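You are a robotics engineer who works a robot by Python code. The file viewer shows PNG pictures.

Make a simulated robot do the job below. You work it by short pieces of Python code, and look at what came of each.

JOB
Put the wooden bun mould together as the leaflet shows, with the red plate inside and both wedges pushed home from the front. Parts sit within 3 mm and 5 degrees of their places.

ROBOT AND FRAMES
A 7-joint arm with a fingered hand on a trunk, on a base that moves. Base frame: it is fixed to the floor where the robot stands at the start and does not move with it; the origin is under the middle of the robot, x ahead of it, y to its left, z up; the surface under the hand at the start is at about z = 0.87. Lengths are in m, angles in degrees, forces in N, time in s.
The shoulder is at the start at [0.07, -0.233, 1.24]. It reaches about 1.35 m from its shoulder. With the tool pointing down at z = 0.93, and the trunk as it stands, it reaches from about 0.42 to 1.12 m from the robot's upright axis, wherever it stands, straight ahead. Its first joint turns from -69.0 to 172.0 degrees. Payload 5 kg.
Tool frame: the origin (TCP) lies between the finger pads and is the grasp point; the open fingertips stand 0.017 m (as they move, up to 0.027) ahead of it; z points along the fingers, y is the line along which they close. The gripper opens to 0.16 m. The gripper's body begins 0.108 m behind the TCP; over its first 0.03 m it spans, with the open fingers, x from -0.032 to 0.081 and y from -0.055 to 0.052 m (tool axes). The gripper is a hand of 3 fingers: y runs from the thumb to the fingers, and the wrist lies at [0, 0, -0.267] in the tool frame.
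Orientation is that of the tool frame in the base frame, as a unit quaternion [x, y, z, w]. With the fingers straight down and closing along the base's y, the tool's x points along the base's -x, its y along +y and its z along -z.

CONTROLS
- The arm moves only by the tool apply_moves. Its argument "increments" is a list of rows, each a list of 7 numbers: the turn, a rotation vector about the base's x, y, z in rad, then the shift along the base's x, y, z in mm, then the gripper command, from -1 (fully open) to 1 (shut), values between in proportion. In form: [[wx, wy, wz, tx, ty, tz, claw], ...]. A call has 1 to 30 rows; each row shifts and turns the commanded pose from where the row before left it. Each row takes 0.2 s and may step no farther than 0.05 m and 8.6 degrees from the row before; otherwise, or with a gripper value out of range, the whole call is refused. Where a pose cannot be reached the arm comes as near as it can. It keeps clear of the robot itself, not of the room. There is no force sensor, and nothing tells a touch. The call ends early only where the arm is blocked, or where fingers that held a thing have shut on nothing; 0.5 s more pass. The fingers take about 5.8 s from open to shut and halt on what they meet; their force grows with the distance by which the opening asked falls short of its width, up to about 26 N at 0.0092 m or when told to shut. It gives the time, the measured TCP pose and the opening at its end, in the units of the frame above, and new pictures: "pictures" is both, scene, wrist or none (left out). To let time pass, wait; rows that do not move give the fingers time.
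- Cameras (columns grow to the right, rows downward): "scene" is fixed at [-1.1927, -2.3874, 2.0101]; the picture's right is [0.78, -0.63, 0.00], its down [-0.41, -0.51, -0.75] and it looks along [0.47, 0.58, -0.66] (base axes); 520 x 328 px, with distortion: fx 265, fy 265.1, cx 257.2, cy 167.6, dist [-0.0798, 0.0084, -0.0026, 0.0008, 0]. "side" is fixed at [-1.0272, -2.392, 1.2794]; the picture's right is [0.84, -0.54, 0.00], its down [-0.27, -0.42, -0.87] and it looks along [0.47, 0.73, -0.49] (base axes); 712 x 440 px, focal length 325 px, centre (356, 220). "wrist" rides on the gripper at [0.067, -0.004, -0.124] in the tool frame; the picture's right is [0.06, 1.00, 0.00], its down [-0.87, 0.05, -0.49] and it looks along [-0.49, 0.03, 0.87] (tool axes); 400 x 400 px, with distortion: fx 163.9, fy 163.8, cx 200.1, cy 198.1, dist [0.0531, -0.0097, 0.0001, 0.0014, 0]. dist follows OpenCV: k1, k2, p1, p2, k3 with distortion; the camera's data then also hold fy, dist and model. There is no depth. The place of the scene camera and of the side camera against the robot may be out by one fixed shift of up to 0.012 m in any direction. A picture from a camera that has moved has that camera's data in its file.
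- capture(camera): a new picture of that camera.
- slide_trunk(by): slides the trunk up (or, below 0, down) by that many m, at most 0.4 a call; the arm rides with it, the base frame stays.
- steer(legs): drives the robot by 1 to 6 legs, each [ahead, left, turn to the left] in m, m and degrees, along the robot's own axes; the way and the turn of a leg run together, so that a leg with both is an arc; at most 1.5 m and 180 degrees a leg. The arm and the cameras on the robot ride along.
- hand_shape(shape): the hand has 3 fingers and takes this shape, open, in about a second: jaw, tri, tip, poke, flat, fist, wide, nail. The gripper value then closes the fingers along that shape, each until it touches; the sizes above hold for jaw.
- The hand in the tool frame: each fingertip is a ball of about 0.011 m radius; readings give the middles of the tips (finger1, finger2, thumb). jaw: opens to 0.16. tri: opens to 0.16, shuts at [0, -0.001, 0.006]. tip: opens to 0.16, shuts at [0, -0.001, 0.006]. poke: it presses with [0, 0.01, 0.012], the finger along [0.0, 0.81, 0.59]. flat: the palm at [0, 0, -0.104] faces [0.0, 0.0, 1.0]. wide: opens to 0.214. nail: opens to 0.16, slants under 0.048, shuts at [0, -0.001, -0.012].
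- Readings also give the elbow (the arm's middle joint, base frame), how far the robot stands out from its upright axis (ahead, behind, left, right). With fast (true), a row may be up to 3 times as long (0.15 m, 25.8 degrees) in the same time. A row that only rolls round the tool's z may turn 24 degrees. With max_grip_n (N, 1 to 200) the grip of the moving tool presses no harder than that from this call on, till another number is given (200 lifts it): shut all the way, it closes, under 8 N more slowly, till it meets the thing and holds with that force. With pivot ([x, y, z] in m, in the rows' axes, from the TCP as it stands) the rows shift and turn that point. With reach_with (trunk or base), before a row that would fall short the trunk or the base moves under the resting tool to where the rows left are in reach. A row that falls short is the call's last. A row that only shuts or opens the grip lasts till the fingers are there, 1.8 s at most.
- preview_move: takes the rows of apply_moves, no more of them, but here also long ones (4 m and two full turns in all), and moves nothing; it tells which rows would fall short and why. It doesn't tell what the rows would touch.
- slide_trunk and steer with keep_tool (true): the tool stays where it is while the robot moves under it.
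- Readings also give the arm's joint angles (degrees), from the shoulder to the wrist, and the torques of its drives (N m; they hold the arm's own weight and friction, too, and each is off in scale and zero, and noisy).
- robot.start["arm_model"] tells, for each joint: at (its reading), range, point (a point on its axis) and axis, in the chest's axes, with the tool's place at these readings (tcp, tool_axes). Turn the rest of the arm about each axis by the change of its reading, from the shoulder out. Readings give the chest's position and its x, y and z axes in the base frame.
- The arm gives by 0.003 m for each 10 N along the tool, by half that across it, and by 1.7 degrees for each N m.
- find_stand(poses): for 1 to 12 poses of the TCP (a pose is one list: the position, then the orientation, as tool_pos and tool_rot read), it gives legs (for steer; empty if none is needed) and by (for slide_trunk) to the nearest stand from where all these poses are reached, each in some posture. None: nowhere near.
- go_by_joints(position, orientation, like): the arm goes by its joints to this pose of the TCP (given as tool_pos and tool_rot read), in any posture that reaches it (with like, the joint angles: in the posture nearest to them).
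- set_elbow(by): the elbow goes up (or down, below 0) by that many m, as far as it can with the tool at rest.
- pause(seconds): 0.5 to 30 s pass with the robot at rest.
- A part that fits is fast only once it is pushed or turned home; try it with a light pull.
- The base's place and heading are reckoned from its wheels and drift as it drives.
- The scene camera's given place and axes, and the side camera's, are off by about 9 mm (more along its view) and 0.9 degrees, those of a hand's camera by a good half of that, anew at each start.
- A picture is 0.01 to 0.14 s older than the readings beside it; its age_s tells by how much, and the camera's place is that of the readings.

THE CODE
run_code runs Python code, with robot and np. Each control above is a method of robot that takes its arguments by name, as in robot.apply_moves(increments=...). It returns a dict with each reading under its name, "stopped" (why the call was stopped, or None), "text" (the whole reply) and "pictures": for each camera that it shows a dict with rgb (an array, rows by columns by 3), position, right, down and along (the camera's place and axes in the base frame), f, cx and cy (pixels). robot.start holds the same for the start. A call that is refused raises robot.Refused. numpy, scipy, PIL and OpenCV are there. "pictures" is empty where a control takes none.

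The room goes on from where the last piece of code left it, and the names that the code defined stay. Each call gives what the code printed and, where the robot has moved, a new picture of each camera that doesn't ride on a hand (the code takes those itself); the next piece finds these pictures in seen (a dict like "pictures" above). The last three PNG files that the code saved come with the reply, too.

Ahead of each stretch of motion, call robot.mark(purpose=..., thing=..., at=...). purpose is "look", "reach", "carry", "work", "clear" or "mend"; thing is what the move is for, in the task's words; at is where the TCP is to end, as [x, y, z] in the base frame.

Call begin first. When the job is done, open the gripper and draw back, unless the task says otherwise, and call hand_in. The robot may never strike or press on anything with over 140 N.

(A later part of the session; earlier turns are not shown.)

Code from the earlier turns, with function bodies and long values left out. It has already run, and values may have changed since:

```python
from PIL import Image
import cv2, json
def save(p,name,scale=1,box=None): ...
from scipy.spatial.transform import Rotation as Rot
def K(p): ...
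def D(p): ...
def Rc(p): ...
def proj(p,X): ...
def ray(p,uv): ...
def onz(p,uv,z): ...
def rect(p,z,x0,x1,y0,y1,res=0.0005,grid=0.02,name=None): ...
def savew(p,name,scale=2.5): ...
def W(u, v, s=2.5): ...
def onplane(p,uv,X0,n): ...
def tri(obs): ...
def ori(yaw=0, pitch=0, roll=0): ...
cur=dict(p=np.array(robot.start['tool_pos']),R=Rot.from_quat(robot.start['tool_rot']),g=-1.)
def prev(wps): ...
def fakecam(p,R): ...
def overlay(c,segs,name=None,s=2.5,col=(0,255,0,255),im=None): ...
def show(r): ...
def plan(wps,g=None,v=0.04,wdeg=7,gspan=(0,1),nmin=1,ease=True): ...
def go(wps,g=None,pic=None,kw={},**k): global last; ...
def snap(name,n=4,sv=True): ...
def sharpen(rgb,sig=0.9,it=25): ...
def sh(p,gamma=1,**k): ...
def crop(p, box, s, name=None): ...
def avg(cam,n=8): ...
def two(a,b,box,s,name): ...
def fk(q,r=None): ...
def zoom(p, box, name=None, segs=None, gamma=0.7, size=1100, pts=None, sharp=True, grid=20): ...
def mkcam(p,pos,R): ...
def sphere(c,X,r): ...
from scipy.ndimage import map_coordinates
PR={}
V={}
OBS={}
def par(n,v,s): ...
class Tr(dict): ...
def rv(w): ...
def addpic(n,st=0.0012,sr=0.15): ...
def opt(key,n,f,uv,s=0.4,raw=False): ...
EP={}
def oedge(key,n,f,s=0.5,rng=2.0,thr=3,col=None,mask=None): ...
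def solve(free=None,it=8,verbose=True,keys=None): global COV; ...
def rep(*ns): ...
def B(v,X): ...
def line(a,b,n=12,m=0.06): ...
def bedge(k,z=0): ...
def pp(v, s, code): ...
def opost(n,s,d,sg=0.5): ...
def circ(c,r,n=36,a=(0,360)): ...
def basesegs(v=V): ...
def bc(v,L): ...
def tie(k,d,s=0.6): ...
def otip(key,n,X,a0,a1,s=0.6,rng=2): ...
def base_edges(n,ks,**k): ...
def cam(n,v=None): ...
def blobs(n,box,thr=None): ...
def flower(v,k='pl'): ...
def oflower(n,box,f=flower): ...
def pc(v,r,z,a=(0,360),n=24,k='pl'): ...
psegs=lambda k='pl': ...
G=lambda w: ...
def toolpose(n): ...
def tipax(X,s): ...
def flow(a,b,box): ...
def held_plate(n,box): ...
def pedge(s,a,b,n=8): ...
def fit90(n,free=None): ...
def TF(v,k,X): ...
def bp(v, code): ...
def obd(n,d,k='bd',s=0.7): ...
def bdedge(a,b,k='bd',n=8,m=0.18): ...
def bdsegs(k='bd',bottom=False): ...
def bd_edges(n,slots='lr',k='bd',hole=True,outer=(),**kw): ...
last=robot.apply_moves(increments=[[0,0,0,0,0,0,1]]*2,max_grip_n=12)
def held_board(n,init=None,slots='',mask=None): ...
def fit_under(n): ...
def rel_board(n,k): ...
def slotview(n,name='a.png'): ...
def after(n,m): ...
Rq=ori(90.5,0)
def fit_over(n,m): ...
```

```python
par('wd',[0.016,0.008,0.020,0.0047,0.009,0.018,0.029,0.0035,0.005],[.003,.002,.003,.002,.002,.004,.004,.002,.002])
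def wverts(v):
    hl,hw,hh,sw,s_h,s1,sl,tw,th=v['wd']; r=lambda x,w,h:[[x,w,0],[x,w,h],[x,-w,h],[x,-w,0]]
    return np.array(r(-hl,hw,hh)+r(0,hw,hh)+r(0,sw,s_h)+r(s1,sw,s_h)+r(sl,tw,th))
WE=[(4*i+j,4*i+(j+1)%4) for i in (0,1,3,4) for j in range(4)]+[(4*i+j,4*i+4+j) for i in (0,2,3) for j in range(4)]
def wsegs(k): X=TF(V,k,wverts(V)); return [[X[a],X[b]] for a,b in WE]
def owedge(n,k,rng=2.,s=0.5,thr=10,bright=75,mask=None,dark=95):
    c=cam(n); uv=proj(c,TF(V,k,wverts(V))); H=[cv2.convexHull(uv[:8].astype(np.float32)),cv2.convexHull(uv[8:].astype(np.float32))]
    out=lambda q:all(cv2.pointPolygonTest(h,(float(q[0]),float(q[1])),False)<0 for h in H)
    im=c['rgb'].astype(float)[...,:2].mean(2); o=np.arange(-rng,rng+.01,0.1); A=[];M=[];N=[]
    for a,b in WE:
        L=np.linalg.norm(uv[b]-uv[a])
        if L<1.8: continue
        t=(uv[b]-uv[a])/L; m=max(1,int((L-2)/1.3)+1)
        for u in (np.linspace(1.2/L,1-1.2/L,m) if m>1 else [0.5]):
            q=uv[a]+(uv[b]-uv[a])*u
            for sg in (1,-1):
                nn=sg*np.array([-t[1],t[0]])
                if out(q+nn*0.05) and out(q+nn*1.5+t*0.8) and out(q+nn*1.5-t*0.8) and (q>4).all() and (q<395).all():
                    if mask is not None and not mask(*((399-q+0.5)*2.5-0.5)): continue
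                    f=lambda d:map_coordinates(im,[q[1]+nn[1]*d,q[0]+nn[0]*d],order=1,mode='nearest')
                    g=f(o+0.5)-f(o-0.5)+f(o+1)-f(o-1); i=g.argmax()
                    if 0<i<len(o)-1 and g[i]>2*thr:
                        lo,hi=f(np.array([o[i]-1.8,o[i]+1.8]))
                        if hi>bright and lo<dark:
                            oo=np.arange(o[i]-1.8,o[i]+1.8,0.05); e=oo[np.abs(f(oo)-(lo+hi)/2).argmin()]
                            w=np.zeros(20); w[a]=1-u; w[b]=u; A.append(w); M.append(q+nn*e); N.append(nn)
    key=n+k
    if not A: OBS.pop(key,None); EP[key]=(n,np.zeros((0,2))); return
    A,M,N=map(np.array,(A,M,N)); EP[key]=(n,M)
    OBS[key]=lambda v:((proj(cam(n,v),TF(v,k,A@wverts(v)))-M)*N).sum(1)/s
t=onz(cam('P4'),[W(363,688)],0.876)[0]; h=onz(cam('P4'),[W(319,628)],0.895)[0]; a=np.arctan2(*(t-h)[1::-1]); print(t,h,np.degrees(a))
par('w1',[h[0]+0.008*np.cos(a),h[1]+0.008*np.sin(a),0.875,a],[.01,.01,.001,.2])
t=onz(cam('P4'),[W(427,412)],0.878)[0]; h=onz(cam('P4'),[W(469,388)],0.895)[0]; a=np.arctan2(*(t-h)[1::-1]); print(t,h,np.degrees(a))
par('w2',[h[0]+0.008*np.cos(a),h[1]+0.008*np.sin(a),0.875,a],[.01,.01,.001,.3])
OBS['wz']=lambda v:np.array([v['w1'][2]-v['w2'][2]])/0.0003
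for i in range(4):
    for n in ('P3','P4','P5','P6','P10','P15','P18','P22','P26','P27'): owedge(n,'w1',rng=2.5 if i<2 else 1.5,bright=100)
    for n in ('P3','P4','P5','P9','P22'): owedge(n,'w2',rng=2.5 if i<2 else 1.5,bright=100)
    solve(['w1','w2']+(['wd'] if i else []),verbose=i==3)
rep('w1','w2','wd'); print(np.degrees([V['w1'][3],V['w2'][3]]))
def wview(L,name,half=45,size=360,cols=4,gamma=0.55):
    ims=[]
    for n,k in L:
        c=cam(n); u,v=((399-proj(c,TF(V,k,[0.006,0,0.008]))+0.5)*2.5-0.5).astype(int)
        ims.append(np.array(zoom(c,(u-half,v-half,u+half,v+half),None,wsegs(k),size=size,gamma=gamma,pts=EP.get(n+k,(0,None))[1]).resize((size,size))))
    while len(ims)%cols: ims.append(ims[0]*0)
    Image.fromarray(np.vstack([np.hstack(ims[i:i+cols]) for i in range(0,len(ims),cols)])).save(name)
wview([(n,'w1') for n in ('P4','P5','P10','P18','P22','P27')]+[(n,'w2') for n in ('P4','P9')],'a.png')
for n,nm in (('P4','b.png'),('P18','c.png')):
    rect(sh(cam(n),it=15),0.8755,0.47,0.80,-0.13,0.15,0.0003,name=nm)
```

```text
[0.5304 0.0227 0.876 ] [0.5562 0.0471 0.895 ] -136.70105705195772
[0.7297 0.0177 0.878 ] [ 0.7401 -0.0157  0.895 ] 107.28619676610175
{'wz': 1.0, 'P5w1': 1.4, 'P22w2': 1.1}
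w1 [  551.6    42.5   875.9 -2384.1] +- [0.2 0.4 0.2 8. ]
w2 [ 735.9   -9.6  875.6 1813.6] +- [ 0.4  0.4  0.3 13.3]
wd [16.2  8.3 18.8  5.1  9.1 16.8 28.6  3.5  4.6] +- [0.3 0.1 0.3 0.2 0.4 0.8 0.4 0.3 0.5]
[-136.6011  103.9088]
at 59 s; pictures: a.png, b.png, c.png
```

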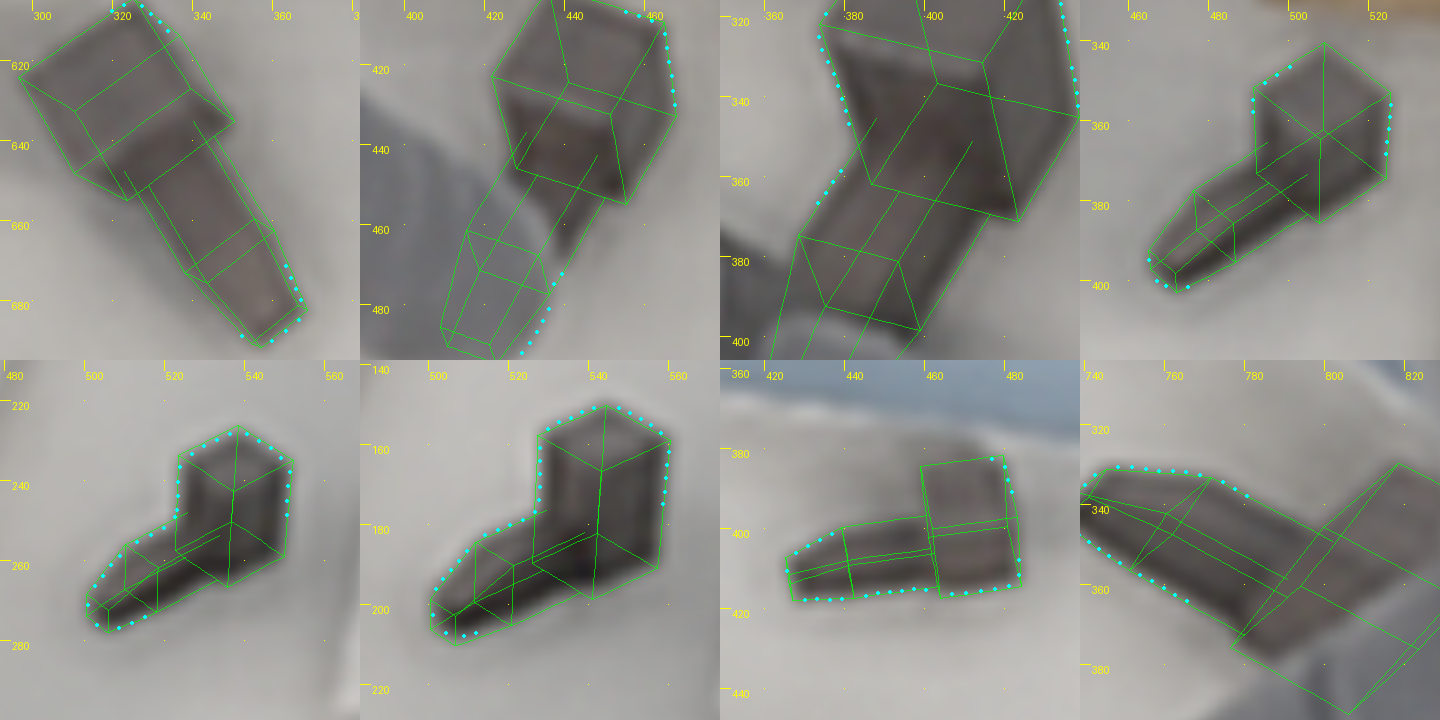

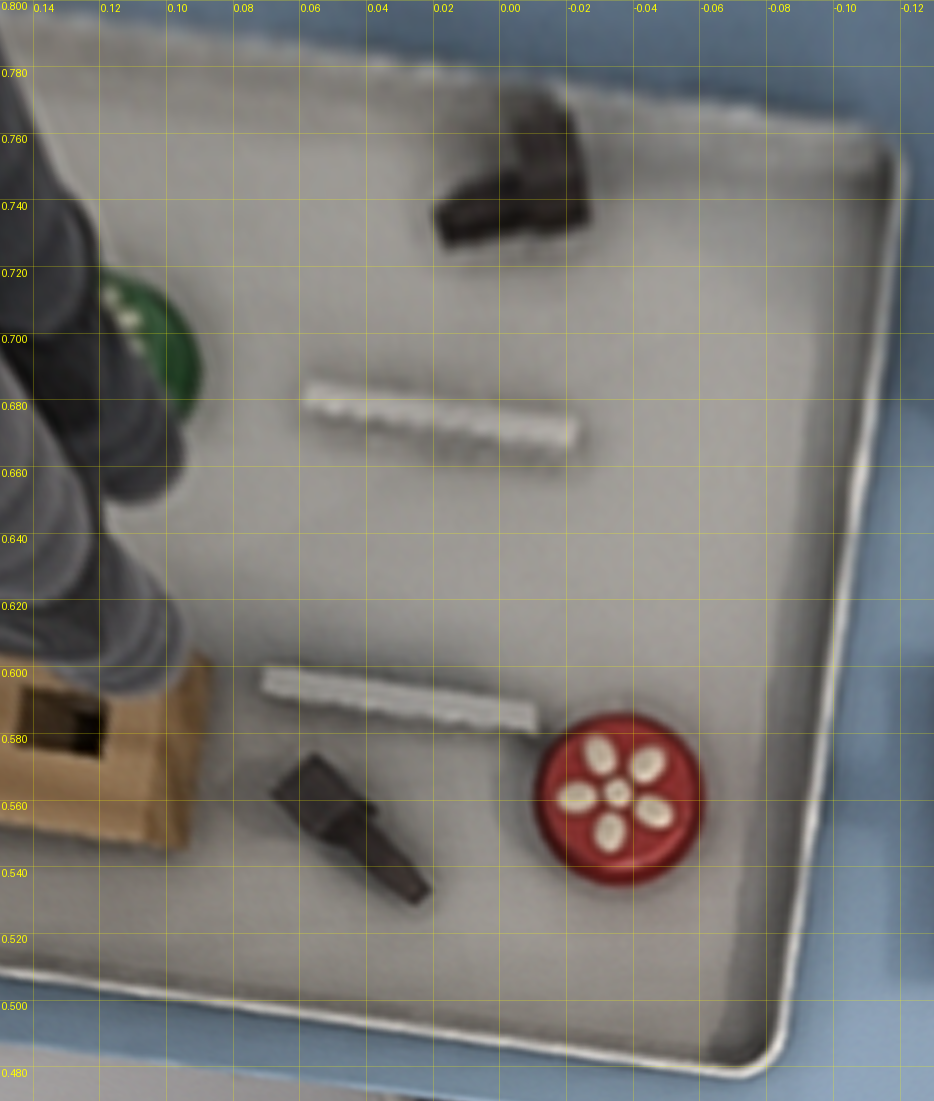

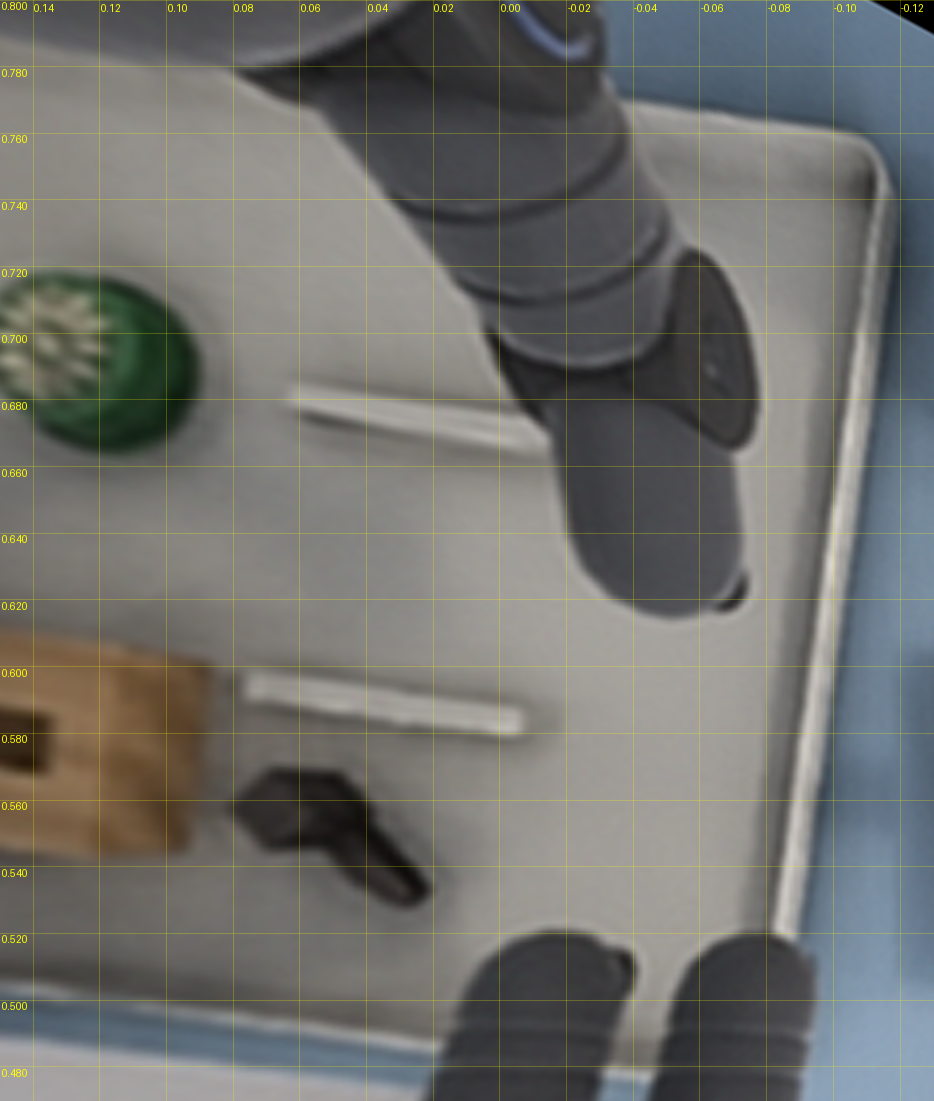

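```python
print('rib',tri([(cam('P4'),W(438,601)),(cam('P5'),W(528,505)),(cam('P10'),W(526,421))]),tri([(cam('P4'),W(308,575)),(cam('P5'),W(487,388)),(cam('P10'),W(461,288))]))
robot.mark(purpose='clear',thing='light board with the round hole',at=[float(cur['p'][0]),float(cur['p'][1]),0.968])
go([(cur['p']+[0,0,0.002],Rq)],g=G(0.064),nmin=2,gspan=(0,0.5)); snap('P28',12,False); addpic('P28')
o,Q=fit_over('P28','P27')
hc=TF(V,'w1',[-0.008,0,0]); Rw=ori(np.degrees(V['w1'][3])+180,0); tw=np.array([hc[0],hc[1],0.922])-Rw.apply([0,0.0012,0])
if last['width']>0.061:
    robot.mark(purpose='reach',thing='first wedge',at=[float(tw[0]),float(tw[1]),0.896])
    c0=cur['p'].copy()
    go([(c0+[0,0,0.028],Rq),(c0+[0,0.025,0.056],ori(88,0)),([0.555,-0.11,0.968],ori(72,0)),(tw+[0,-0.02,0.016],ori(46,0)),(tw,Rw)],g=G(0.022),gspan=(0.22,0.85),v=0.028); snap('P29',16); addpic('P29')
    wview([('P29','w1')],'a.png',half=130,size=1000,cols=1)
```

```text
rib (array([ 0.5766, -0.0125,  0.8853]), [array([ 0.1 , -0.18]), array([-0.58, -0.21]), array([0.48, 0.3 ])]) (array([0.5898, 0.068 , 0.8828]), [array([-0.14,  0.08]), array([-0.02,  0.18]), array([ 0.19, -0.2 ])])
t 59.6 pos [0.5512, -0.2417, 0.9152] err mm [-1.1  0.   1. ] rot err [-0.16 -0.   -0.01] w 0.0624 stopped None
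  tips [[0.015, 0.042, 0.0067], [-0.0149, 0.0418, 0.0057], [0.0, -0.0431, 0.0041]] elbow [0.2968, -0.5526, 1.4286] q [116.9, 37.6, -125.3, 107.8, -66.8, 14.2, -24.0] tq [49.17, -8.5, 17.7, -5.23, -0.14, 0.13, 0.18]
{}
{}
hbP28 [ 0.2414 -0.1376 -2.5757] [ 0.2267 -0.2929 -0.2132]
slot bottom - post top (L,mid,R) mm
 [[  0.0702   0.1974 -43.4079]
 [  0.3453   0.2867 -43.6549]
 [  0.6204   0.376  -43.902 ]] 
rot [ 0.2367 -0.253   0.2624] tool-cmd [ 0.6089 -0.3651  0.3737] [-0.0563 -0.0272 -0.0487]
t 63.1 pos [0.5582, 0.0475, 0.9237] err mm [-0.1  0.4  1.7] rot err [ 0.    0.   -0.12] w 0.0231 stopped None
  tips [[0.0151, 0.0212, 0.0063], [-0.0152, 0.0221, 0.0065], [-0.0003, -0.0227, 0.0043]] elbow [0.3996, -0.3318, 1.4103] q [109.3, 13.8, -112.1, 97.8, -70.4, 16.0, 39.8] tq [54.64, 0.9, 17.77, -5.63, -0.06, 0.1, 0.16]
at 63 s; pictures: scene, side, P29.png, a.png
```

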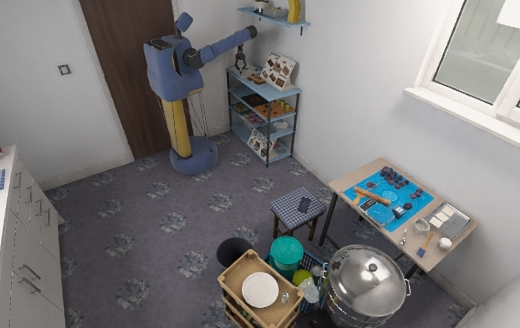

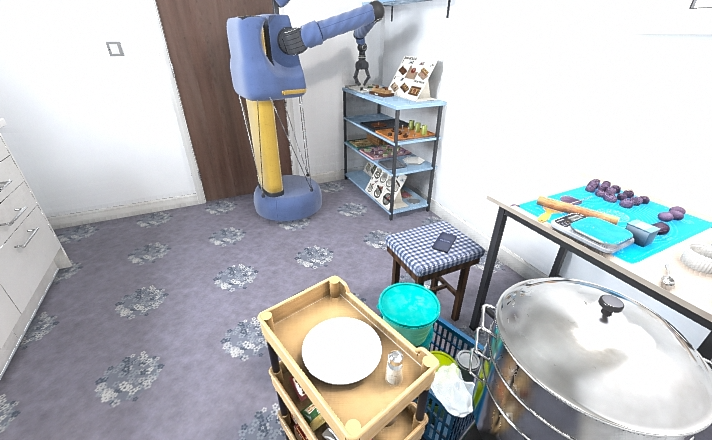

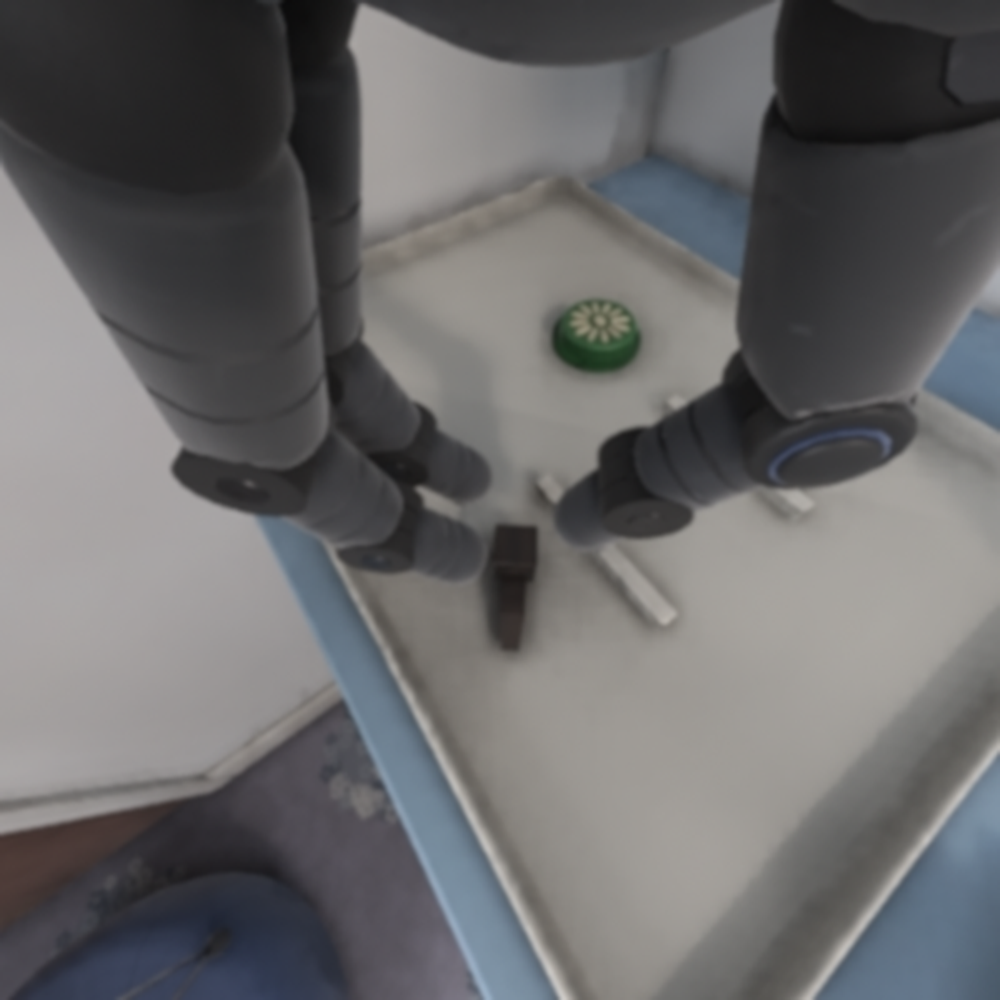

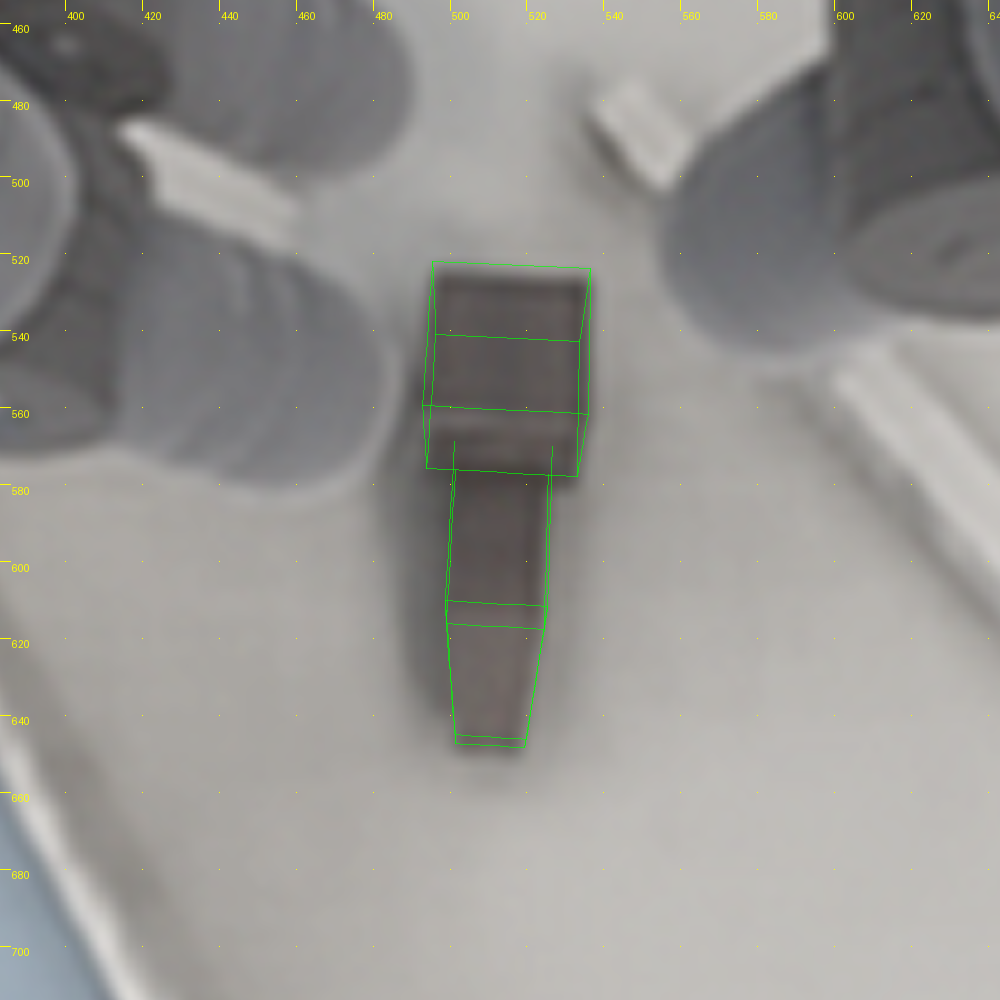

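```python
OBS.pop('P5w1')
for i in range(3):
    owedge('P29','w1',bright=62,rng=2); owedge('P4','w1',bright=70,rng=1.5); owedge('P18','w1',bright=70,rng=1.5)
    solve(['w1','wd','cP29','cP4','cP18'],verbose=False)
rep('w1','wd','cP29')
def wintool(n,k):
    p,R=toolpose(n); hc=R.inv().apply(TF(V,k,[-V['wd'][0]/2,0,0])-p); ax=R.inv().apply(TF(V,k,[1,0,0])-TF(V,k,[0,0,0]))
    print('head bottom centre in tool',hc*1000,'axis',ax,'tool-cmd',(p-cur['p'])*1000,(R*cur['R'].inv()).as_rotvec(degrees=True)); return p,R,hc
p,R,hc=wintool('P29','w1')
d=R.apply(hc-[0,0.001,0.0193]); Rw=ori(np.degrees(V['w1'][3])+180.1,0)
go([(cur['p']+d*[1,1,0.45],Rw),(cur['p']+d,Rw)],v=0.007,g=G(0.0178),gspan=(0,0.4)); snap('P30',12,False); addpic('P30')
PR['cP30']=(V['cP29'].copy(),PR['cP30'][1]*0.6); V['cP30']=V['cP29'].copy()
for i in range(3): owedge('P30','w1',bright=62,rng=2); solve(['cP30'],verbose=False)
p,R,hc=wintool('P30','w1')
wview([('P30','w1')],'a.png',half=130,size=1000,cols=1)
```

```text
w1 [  551.6    42.9   875.8 -2388.8] +- [0.1 0.2 0.2 3.7]
wd [16.1  8.4 18.7  5.1  9.  17.2 28.7  3.5  4.5] +- [0.2 0.1 0.2 0.1 0.2 0.7 0.2 0.1 0.3]
cP29 [ 1.   1.  -1.   0.6 -0.5  0.6] +- [0.5 0.5 0.7 2.4 2.5 2.4]
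head bottom centre in tool [ 1.292   1.0983 46.0322] axis [ 1.      0.0022 -0.0017] tool-cmd [ 0.9524  1.2876 -0.2172] [ 0.1327 -0.008  -0.1371]
t 64.4 pos [0.5564, 0.0452, 0.8963] err mm [-0.9 -1.1  1. ] rot err [0.11 0.04 0.05] w 0.0184 stopped None
  tips [[0.015, 0.019, 0.006], [-0.0151, 0.019, 0.006], [0.0006, -0.0213, 0.0051]] elbow [0.4066, -0.331, 1.3924] q [107.4, 13.8, -112.7, 97.7, -69.5, 14.0, 39.7] tq [55.43, 1.23, 18.27, -4.84, -0.03, 0.14, 0.19]
head bottom centre in tool [ 0.4077  1.5481 19.0553] axis [ 1.      0.0026 -0.0019] tool-cmd [ 1.6154  1.1724 -0.4612] [ 0.1224 -0.0379  0.0486]
at 64 s; pictures: scene, side, a.png
```

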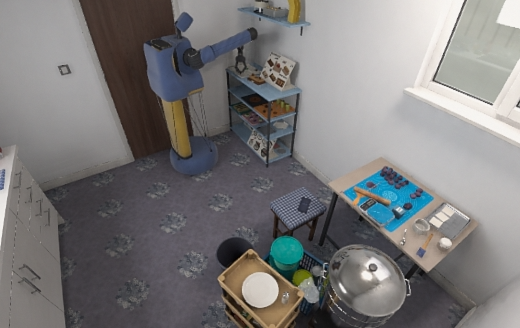

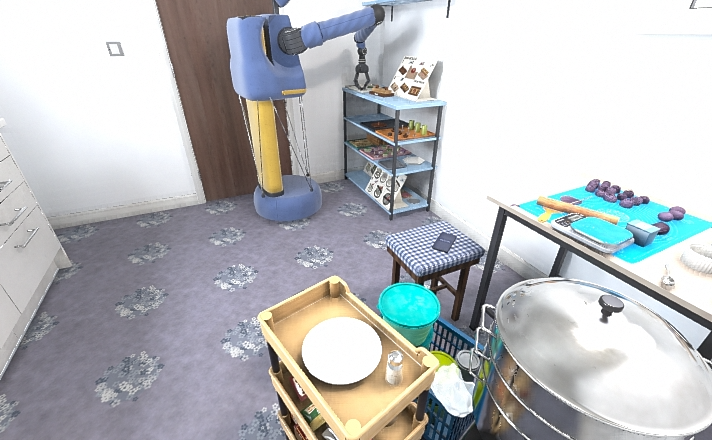

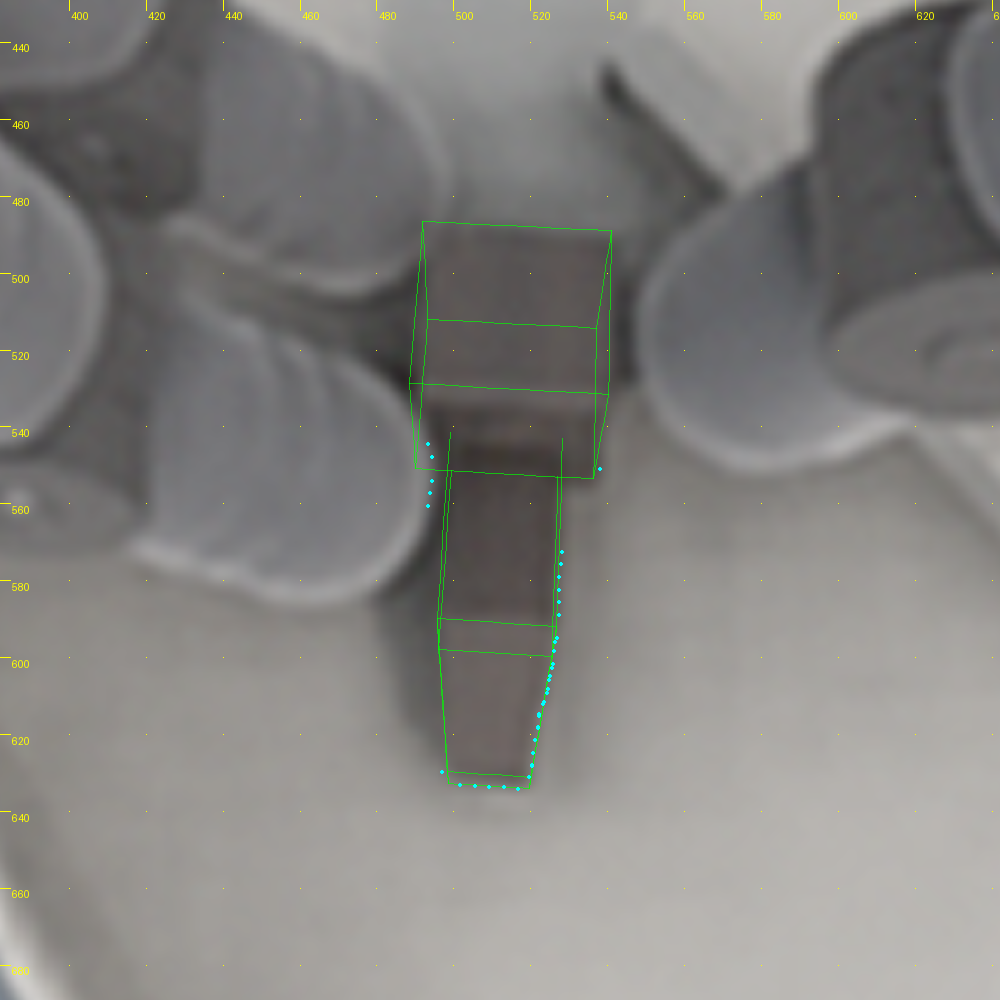

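```python
last=robot.apply_moves(increments=[[0,0,0,0,0,0,1]]*2,max_grip_n=6); cur['g']=1.; show(last)
snap('P31',8,False); addpic('P31')
robot.mark(purpose='carry',thing='first wedge',at=[0.52,-0.304,0.936])
dz=[1,3,5,7,4]
last=robot.apply_moves(increments=[[0,0,0,0,0,z,1] for z in dz]); cur['p']=cur['p']+[0,0,sum(dz)/1000]; show(last)
snap('P32',24,False); addpic('P32')
def held_wedge(n,init,mask=None,bright=62,sig=[.0015,.002,.001,.03,.04,.1],**kw):
    k='hw'+n; par(k,init,sig)
    for i in range(4): owedge(n+'@',k,rng=2.5 if i<2 else 1.5,bright=bright,mask=mask,**kw); solve([k],verbose=False)
    print(k,'origin',V[k][:3]*1000,'tip',TF(V,k,[V['wd'][6],0,0])*1000,'ypr',Rot.from_rotvec(V[k][3:]).as_euler('ZYX',degrees=True)); return k
m=lambda u,v:(v>585)|((u>520)&(v>548))|((v<495)&(u>500))
k1=held_wedge('P31',[0.0082,0.0015,0.019,np.pi,0,0],m); k2=held_wedge('P32',V[k1],m)
wview([('P31@',k1),('P32@',k2)],'a.png',half=100,size=750,cols=2)
```

```text
t 65.4 pos [0.5564, 0.0452, 0.8965] err mm [-0.9 -1.1  1.2] rot err [0.11 0.04 0.05] w 0.0132 stopped None
  tips [[0.0152, 0.0156, 0.0064], [-0.0147, 0.0171, 0.0048], [-0.0002, -0.0166, 0.0045]] elbow [0.4086, -0.335, 1.3922] q [107.4, 13.9, -112.7, 97.7, -69.5, 14.0, 39.7] tq [55.23, 0.65, 17.91, -5.08, -0.11, 0.21, 0.21]
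t 66.9 pos [0.5564, 0.0456, 0.9173] err mm [-0.9 -0.7  2. ] rot err [0.11 0.04 0.05] w 0.013 stopped None
  tips [[0.0152, 0.0156, 0.0064], [-0.0147, 0.0171, 0.0048], [-0.0002, -0.0166, 0.0045]] elbow [0.4034, -0.3373, 1.4037] q [108.6, 14.1, -111.8, 98.0, -70.5, 15.2, 39.7] tq [54.31, 0.82, 17.76, -6.01, -0.12, 0.29, 0.21]
hwP31 origin [ 8.297   2.8268 18.8428] tip [36.947   4.2038 18.7973] ypr [  2.7515   0.091  178.3706]
hwP32 origin [ 7.8446  2.1877 20.5587] tip [36.3952  4.3372 18.8382] ypr [  4.3055   3.4387 178.7513]
at 67 s; pictures: scene, side, a.png
```

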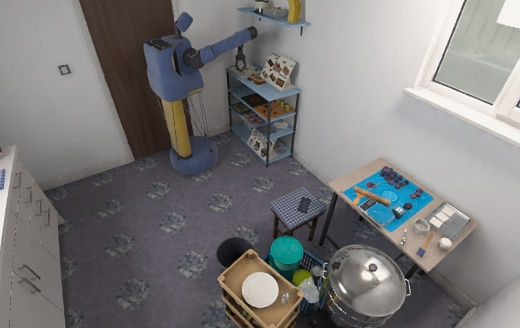

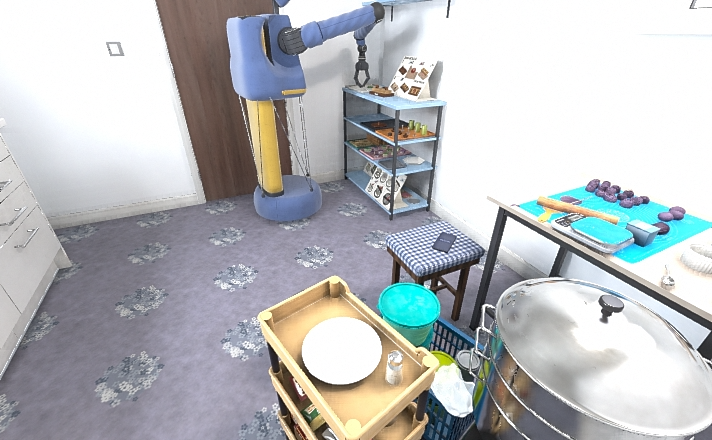

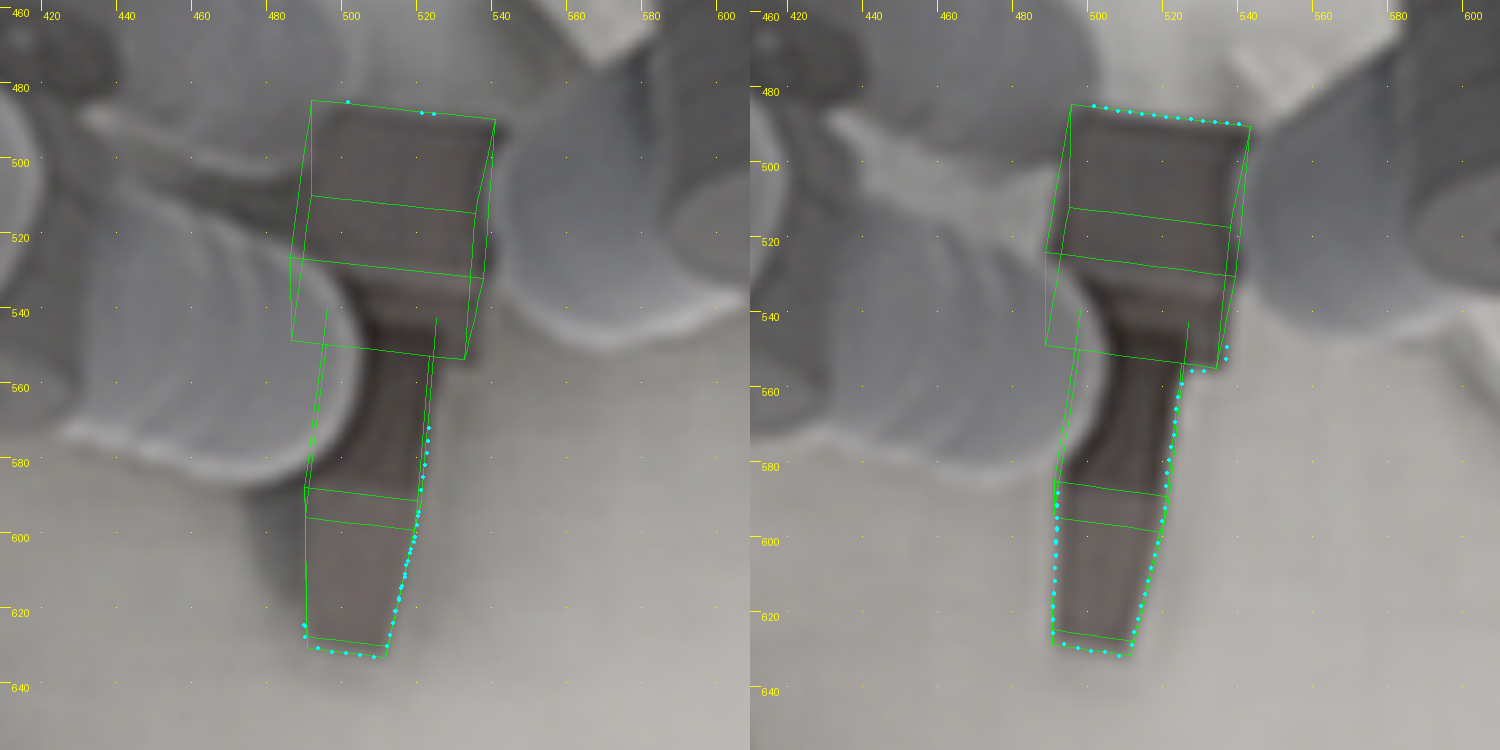

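```python
for k in ('P29w1','P30w1','P31@hwP31'): OBS.pop(k)
solve(['wd','hwP32','w1','w2'],verbose=False); rep('wd'); k2=held_wedge('P32',V['hwP31'],m,sig=[.0015,.002,.0007,.02,.02,.1])
def wtarget(k,s,gap,h):
    # tool pose (upright) that puts the wedge tip `gap` before post s's front face, its bottom h above the board
    ax=TF(V,k,[1,0,0])-TF(V,k,[0,0,0]); yaw=180+np.degrees(V['base'][3]+np.arctan2(ax[1],ax[0])); R=ori(yaw,0)
    X=B(V,[-V['post'][1]-gap-V['wd'][6],s*V['post'][0],0.0228+h]); return X-R.apply(V[k][:3]),R,yaw
tp,Rt,yaw=wtarget(k2,-1,0.004,0.003); print(tp,yaw)
c0=cur['p'].copy()
wps=[([0.54,-0.02,0.95],ori(72,0)),([0.508,-0.16,0.962],ori(130,0)),(tp+[-0.003,0.02,0.008],ori(yaw-8,0)),(tp,Rt)]
r=prev(wps)
if 'every row' in r['text']:
    go(wps,v=0.026,wdeg=7.5); snap('P33',24); addpic('P33')
    zoom(cam('P33'),(380,440,680,780),'a.png',basesegs(),size=900)
```

```text
wd [16.4  8.3 18.8  4.8  9.3 16.9 28.4  3.4  4.7] +- [0.2 0.1 0.2 0.1 0.2 0.7 0.3 0.1 0.4]
hwP32 origin [ 8.4317  2.3144 19.9311] tip [36.7362  4.317  18.1636] ypr [  4.0471   3.5644 178.4168]
[ 0.5042 -0.3012  0.9399] 184.3879974005333
every row is in reach
fingertips at the last pose, as now bent (base frame): [[0.52, -0.316, 0.935], [0.49, -0.32, 0.935], [0.502, -0.285, 0.937]]
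t 72.7 pos [0.5046, -0.3022, 0.9411] err mm [ 0.4 -1.   1.2] rot err [ 0.24 -0.22 -0.26] w 0.0125 stopped None
  tips [[0.0152, 0.0156, 0.0064], [-0.0147, 0.0171, 0.0048], [-0.0002, -0.0166, 0.0045]] elbow [0.2386, -0.6113, 1.4442] q [122.2, 45.2, -127.7, 114.5, -68.4, 14.2, -119.6] tq [43.47, -14.18, 17.14, -5.62, -0.11, 0.17, 0.22]
at 73 s; pictures: scene, side, P33.png, a.png
```

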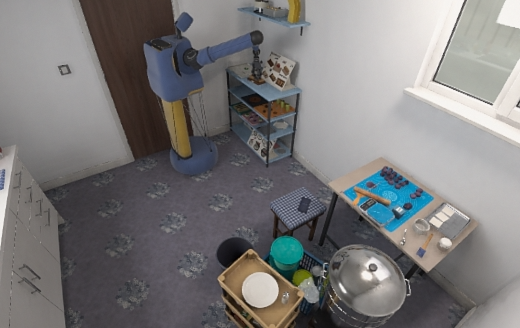

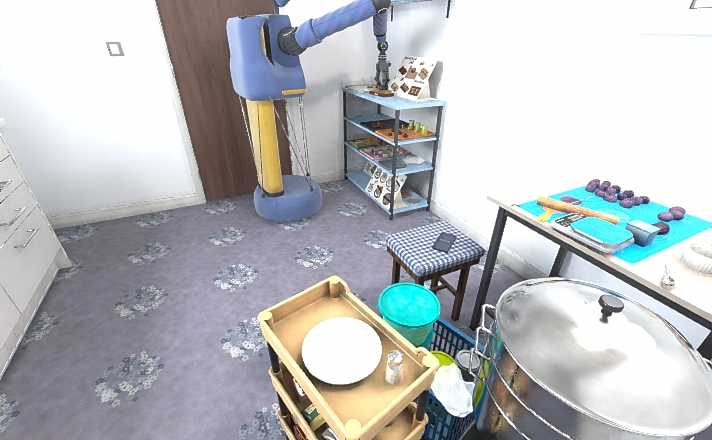

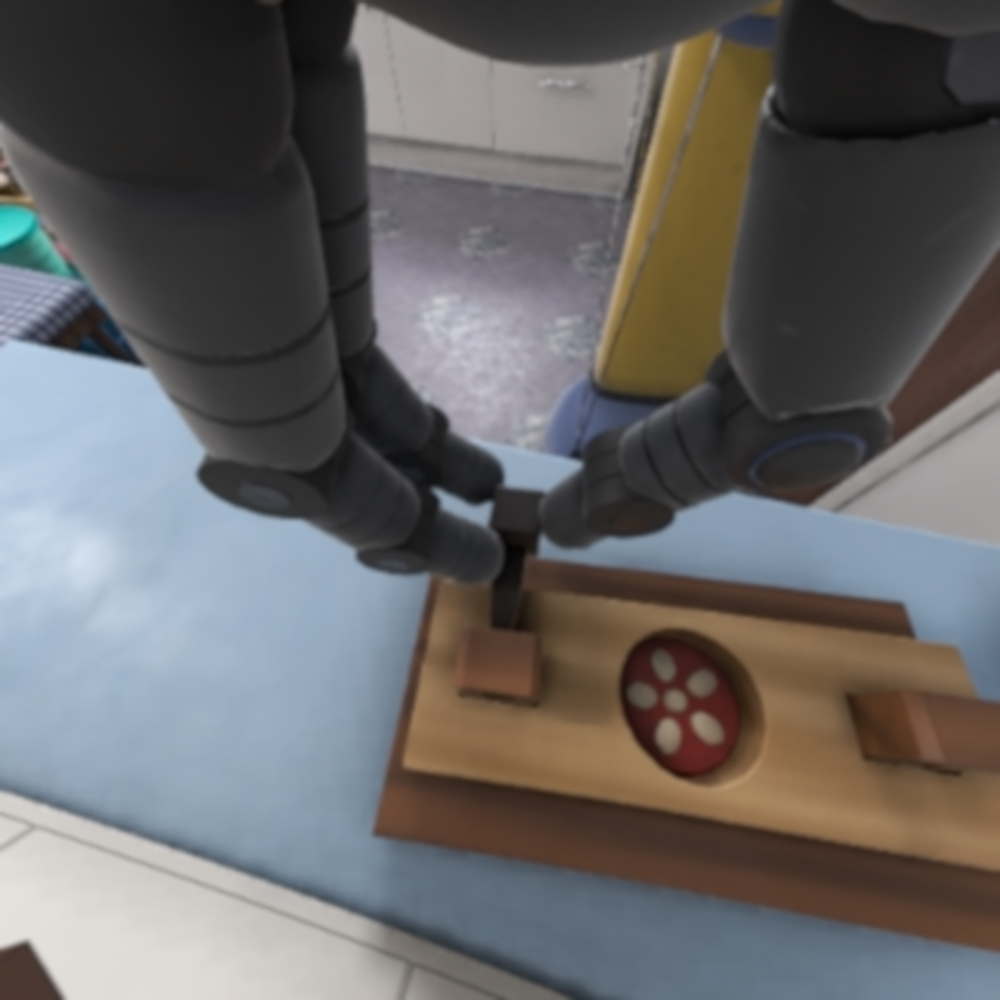

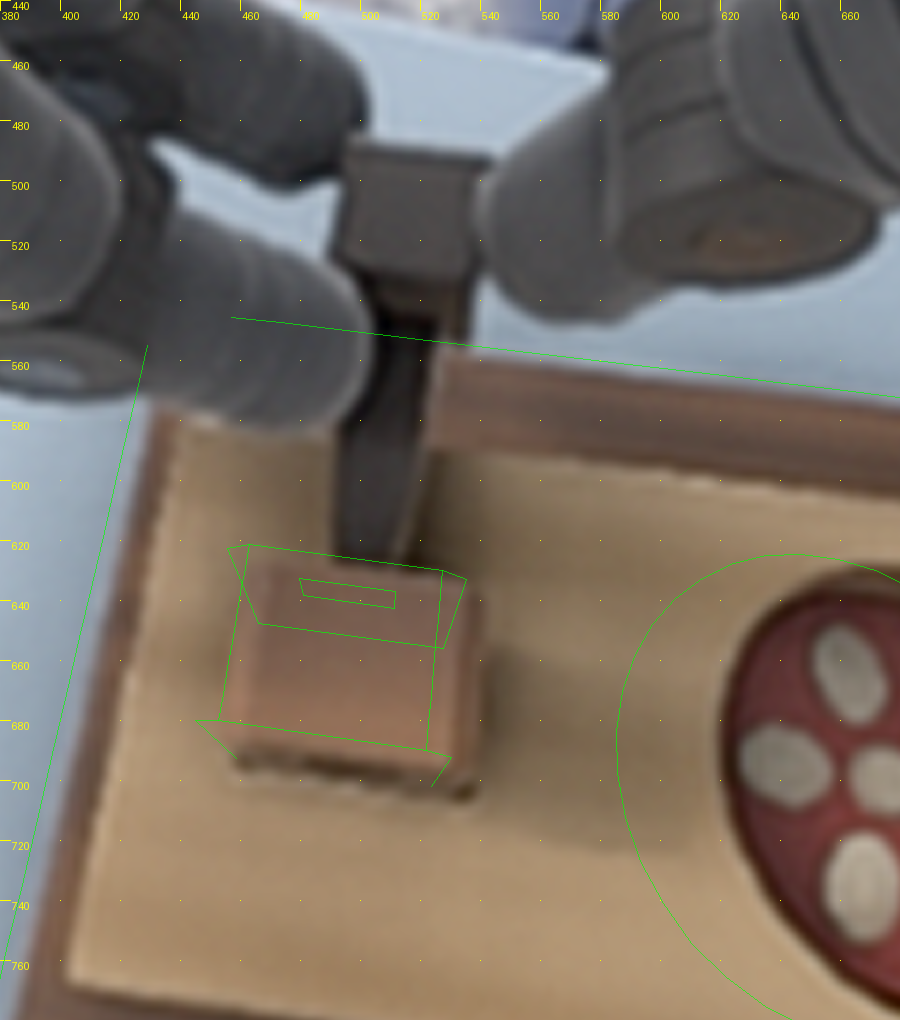

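```python
addpic('P33',0.003,0.25)
par('bd2',[V['base'][0],V['base'][1],V['base'][2]+0.0228,V['base'][3]],[.001,.001,.001,.01])
opt('P33c','P33',lambda v:bc(v,[(1,-1,0),(-1,1,0)]),[(373,834),(903,602)],0.7)
obd('P33',dict(oKR=(402,767),oFL=(957,647)),'bd2')
opost('P33',-1,dict(FRc=(463.3,625.3),FLc=(542.3,635.7),KLc=(539.3,699.3),KRc=(455,688.3)))
solve(['cP33'])
def fit180(n,s,free=(),rng=2.5):
    for i in range(2):
        base_edges(n,'FK'+('R' if s<0 else 'L'),mask=lambda u,v:(v>592)|((u>560)&(v>553))|(u<340),rng=rng)
        bd_edges(n,'','bd2',hole=False,outer=[('KL','KR'),('FR','FL'),('KR','FR') if s<0 else ('FL','KL')],mask=lambda u,v:(v>640)|(u>575)|(u<340),rng=rng,thr=8)
        solve(['c'+n]+list(free),verbose=i==1)
fit180('P33',-1,['bd2']); rep('cP33','bd2','base')
def wrel(n,k,s):
    p,R=toolpose(n); Q=rv([0,0,V['base'][3]]); f=lambda X:((R.apply(TF(V,k,X))+p-V['base'][:3])@Q-[-V['post'][1],s*V['post'][0],V['bd2'][2]-V['base'][2]])*1000
    e=(Rot.from_matrix(Q).inv()*R*Rot.from_rotvec(V[k][3:])).as_euler('ZYX',degrees=True)
    print('rel. hole mouth: tip',f([V['wd'][6],0,0]),'head front',f([0,0,0]),'ypr',e,'tool-cmd',(p-cur['p'])*1000); return f([V['wd'][6],0,0]),f([0,0,0]),e
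k3=held_wedge('P33',V['hwP32'],lambda u,v:((v>590)&(v<622)&(u<500))|((u>520)&(v>548)&(v<600))|((v<495)&(u>503))|((u<497)&(v>503)&(v<520)),bright=50,sig=[.0005,.001,.0003,.01,.005,.05])
wrel('P33',k3,-1); wrel('P33',k2,-1)
def wshow(n,k,name='a.png',box=(400,460,640,740)):
    p,R=toolpose(n); return zoom(cam(n),box,name,basesegs()[:4]+basesegs()[5:]+bdsegs('bd2')[:1]+[R.apply(s)+p for s in wsegs(k)],size=900,gamma=0.6)
wshow('P33',k3)
zoom(cam('P33'),(340,530,1000,960),'b.png',basesegs()+bdsegs('bd2'),size=1320)
```

```text
{'P33bd2': 1.1, 'P33post-1': 1.5}
{'P33bd2': 1.2, 'P33post-1': 1.4}
cP33 [-0.9 -2.9  0.6  3.2  0.4 -0.9] +- [0.5 0.4 0.3 2.4 2.9 1. ]
bd2 [ 553.4 -242.5  918.3    8.3] +- [0.1 0.2 0.4 1.8]
base [ 552.8 -242.5  894.2    6. ] +- [0.]
hwP33 origin [ 8.4913  2.4899 20.0291] tip [36.8365  4.5412 19.2412] ypr [  4.1391   1.588  178.3722]
rel. hole mouth: tip [-2.9135 -1.222   4.0477] head front [-31.3301  -1.0478   3.1836] ypr [-0.3514 -1.7418 -1.2361] tool-cmd [ 0.9878 -0.9701  1.6155]
rel. hole mouth: tip [-3.0314 -1.0123  5.1265] head front [-31.4015  -0.8772   3.2825] ypr [-0.2729 -3.7189 -1.1911] tool-cmd [ 0.9878 -0.9701  1.6155]
at 73 s; pictures: a.png, b.png
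```

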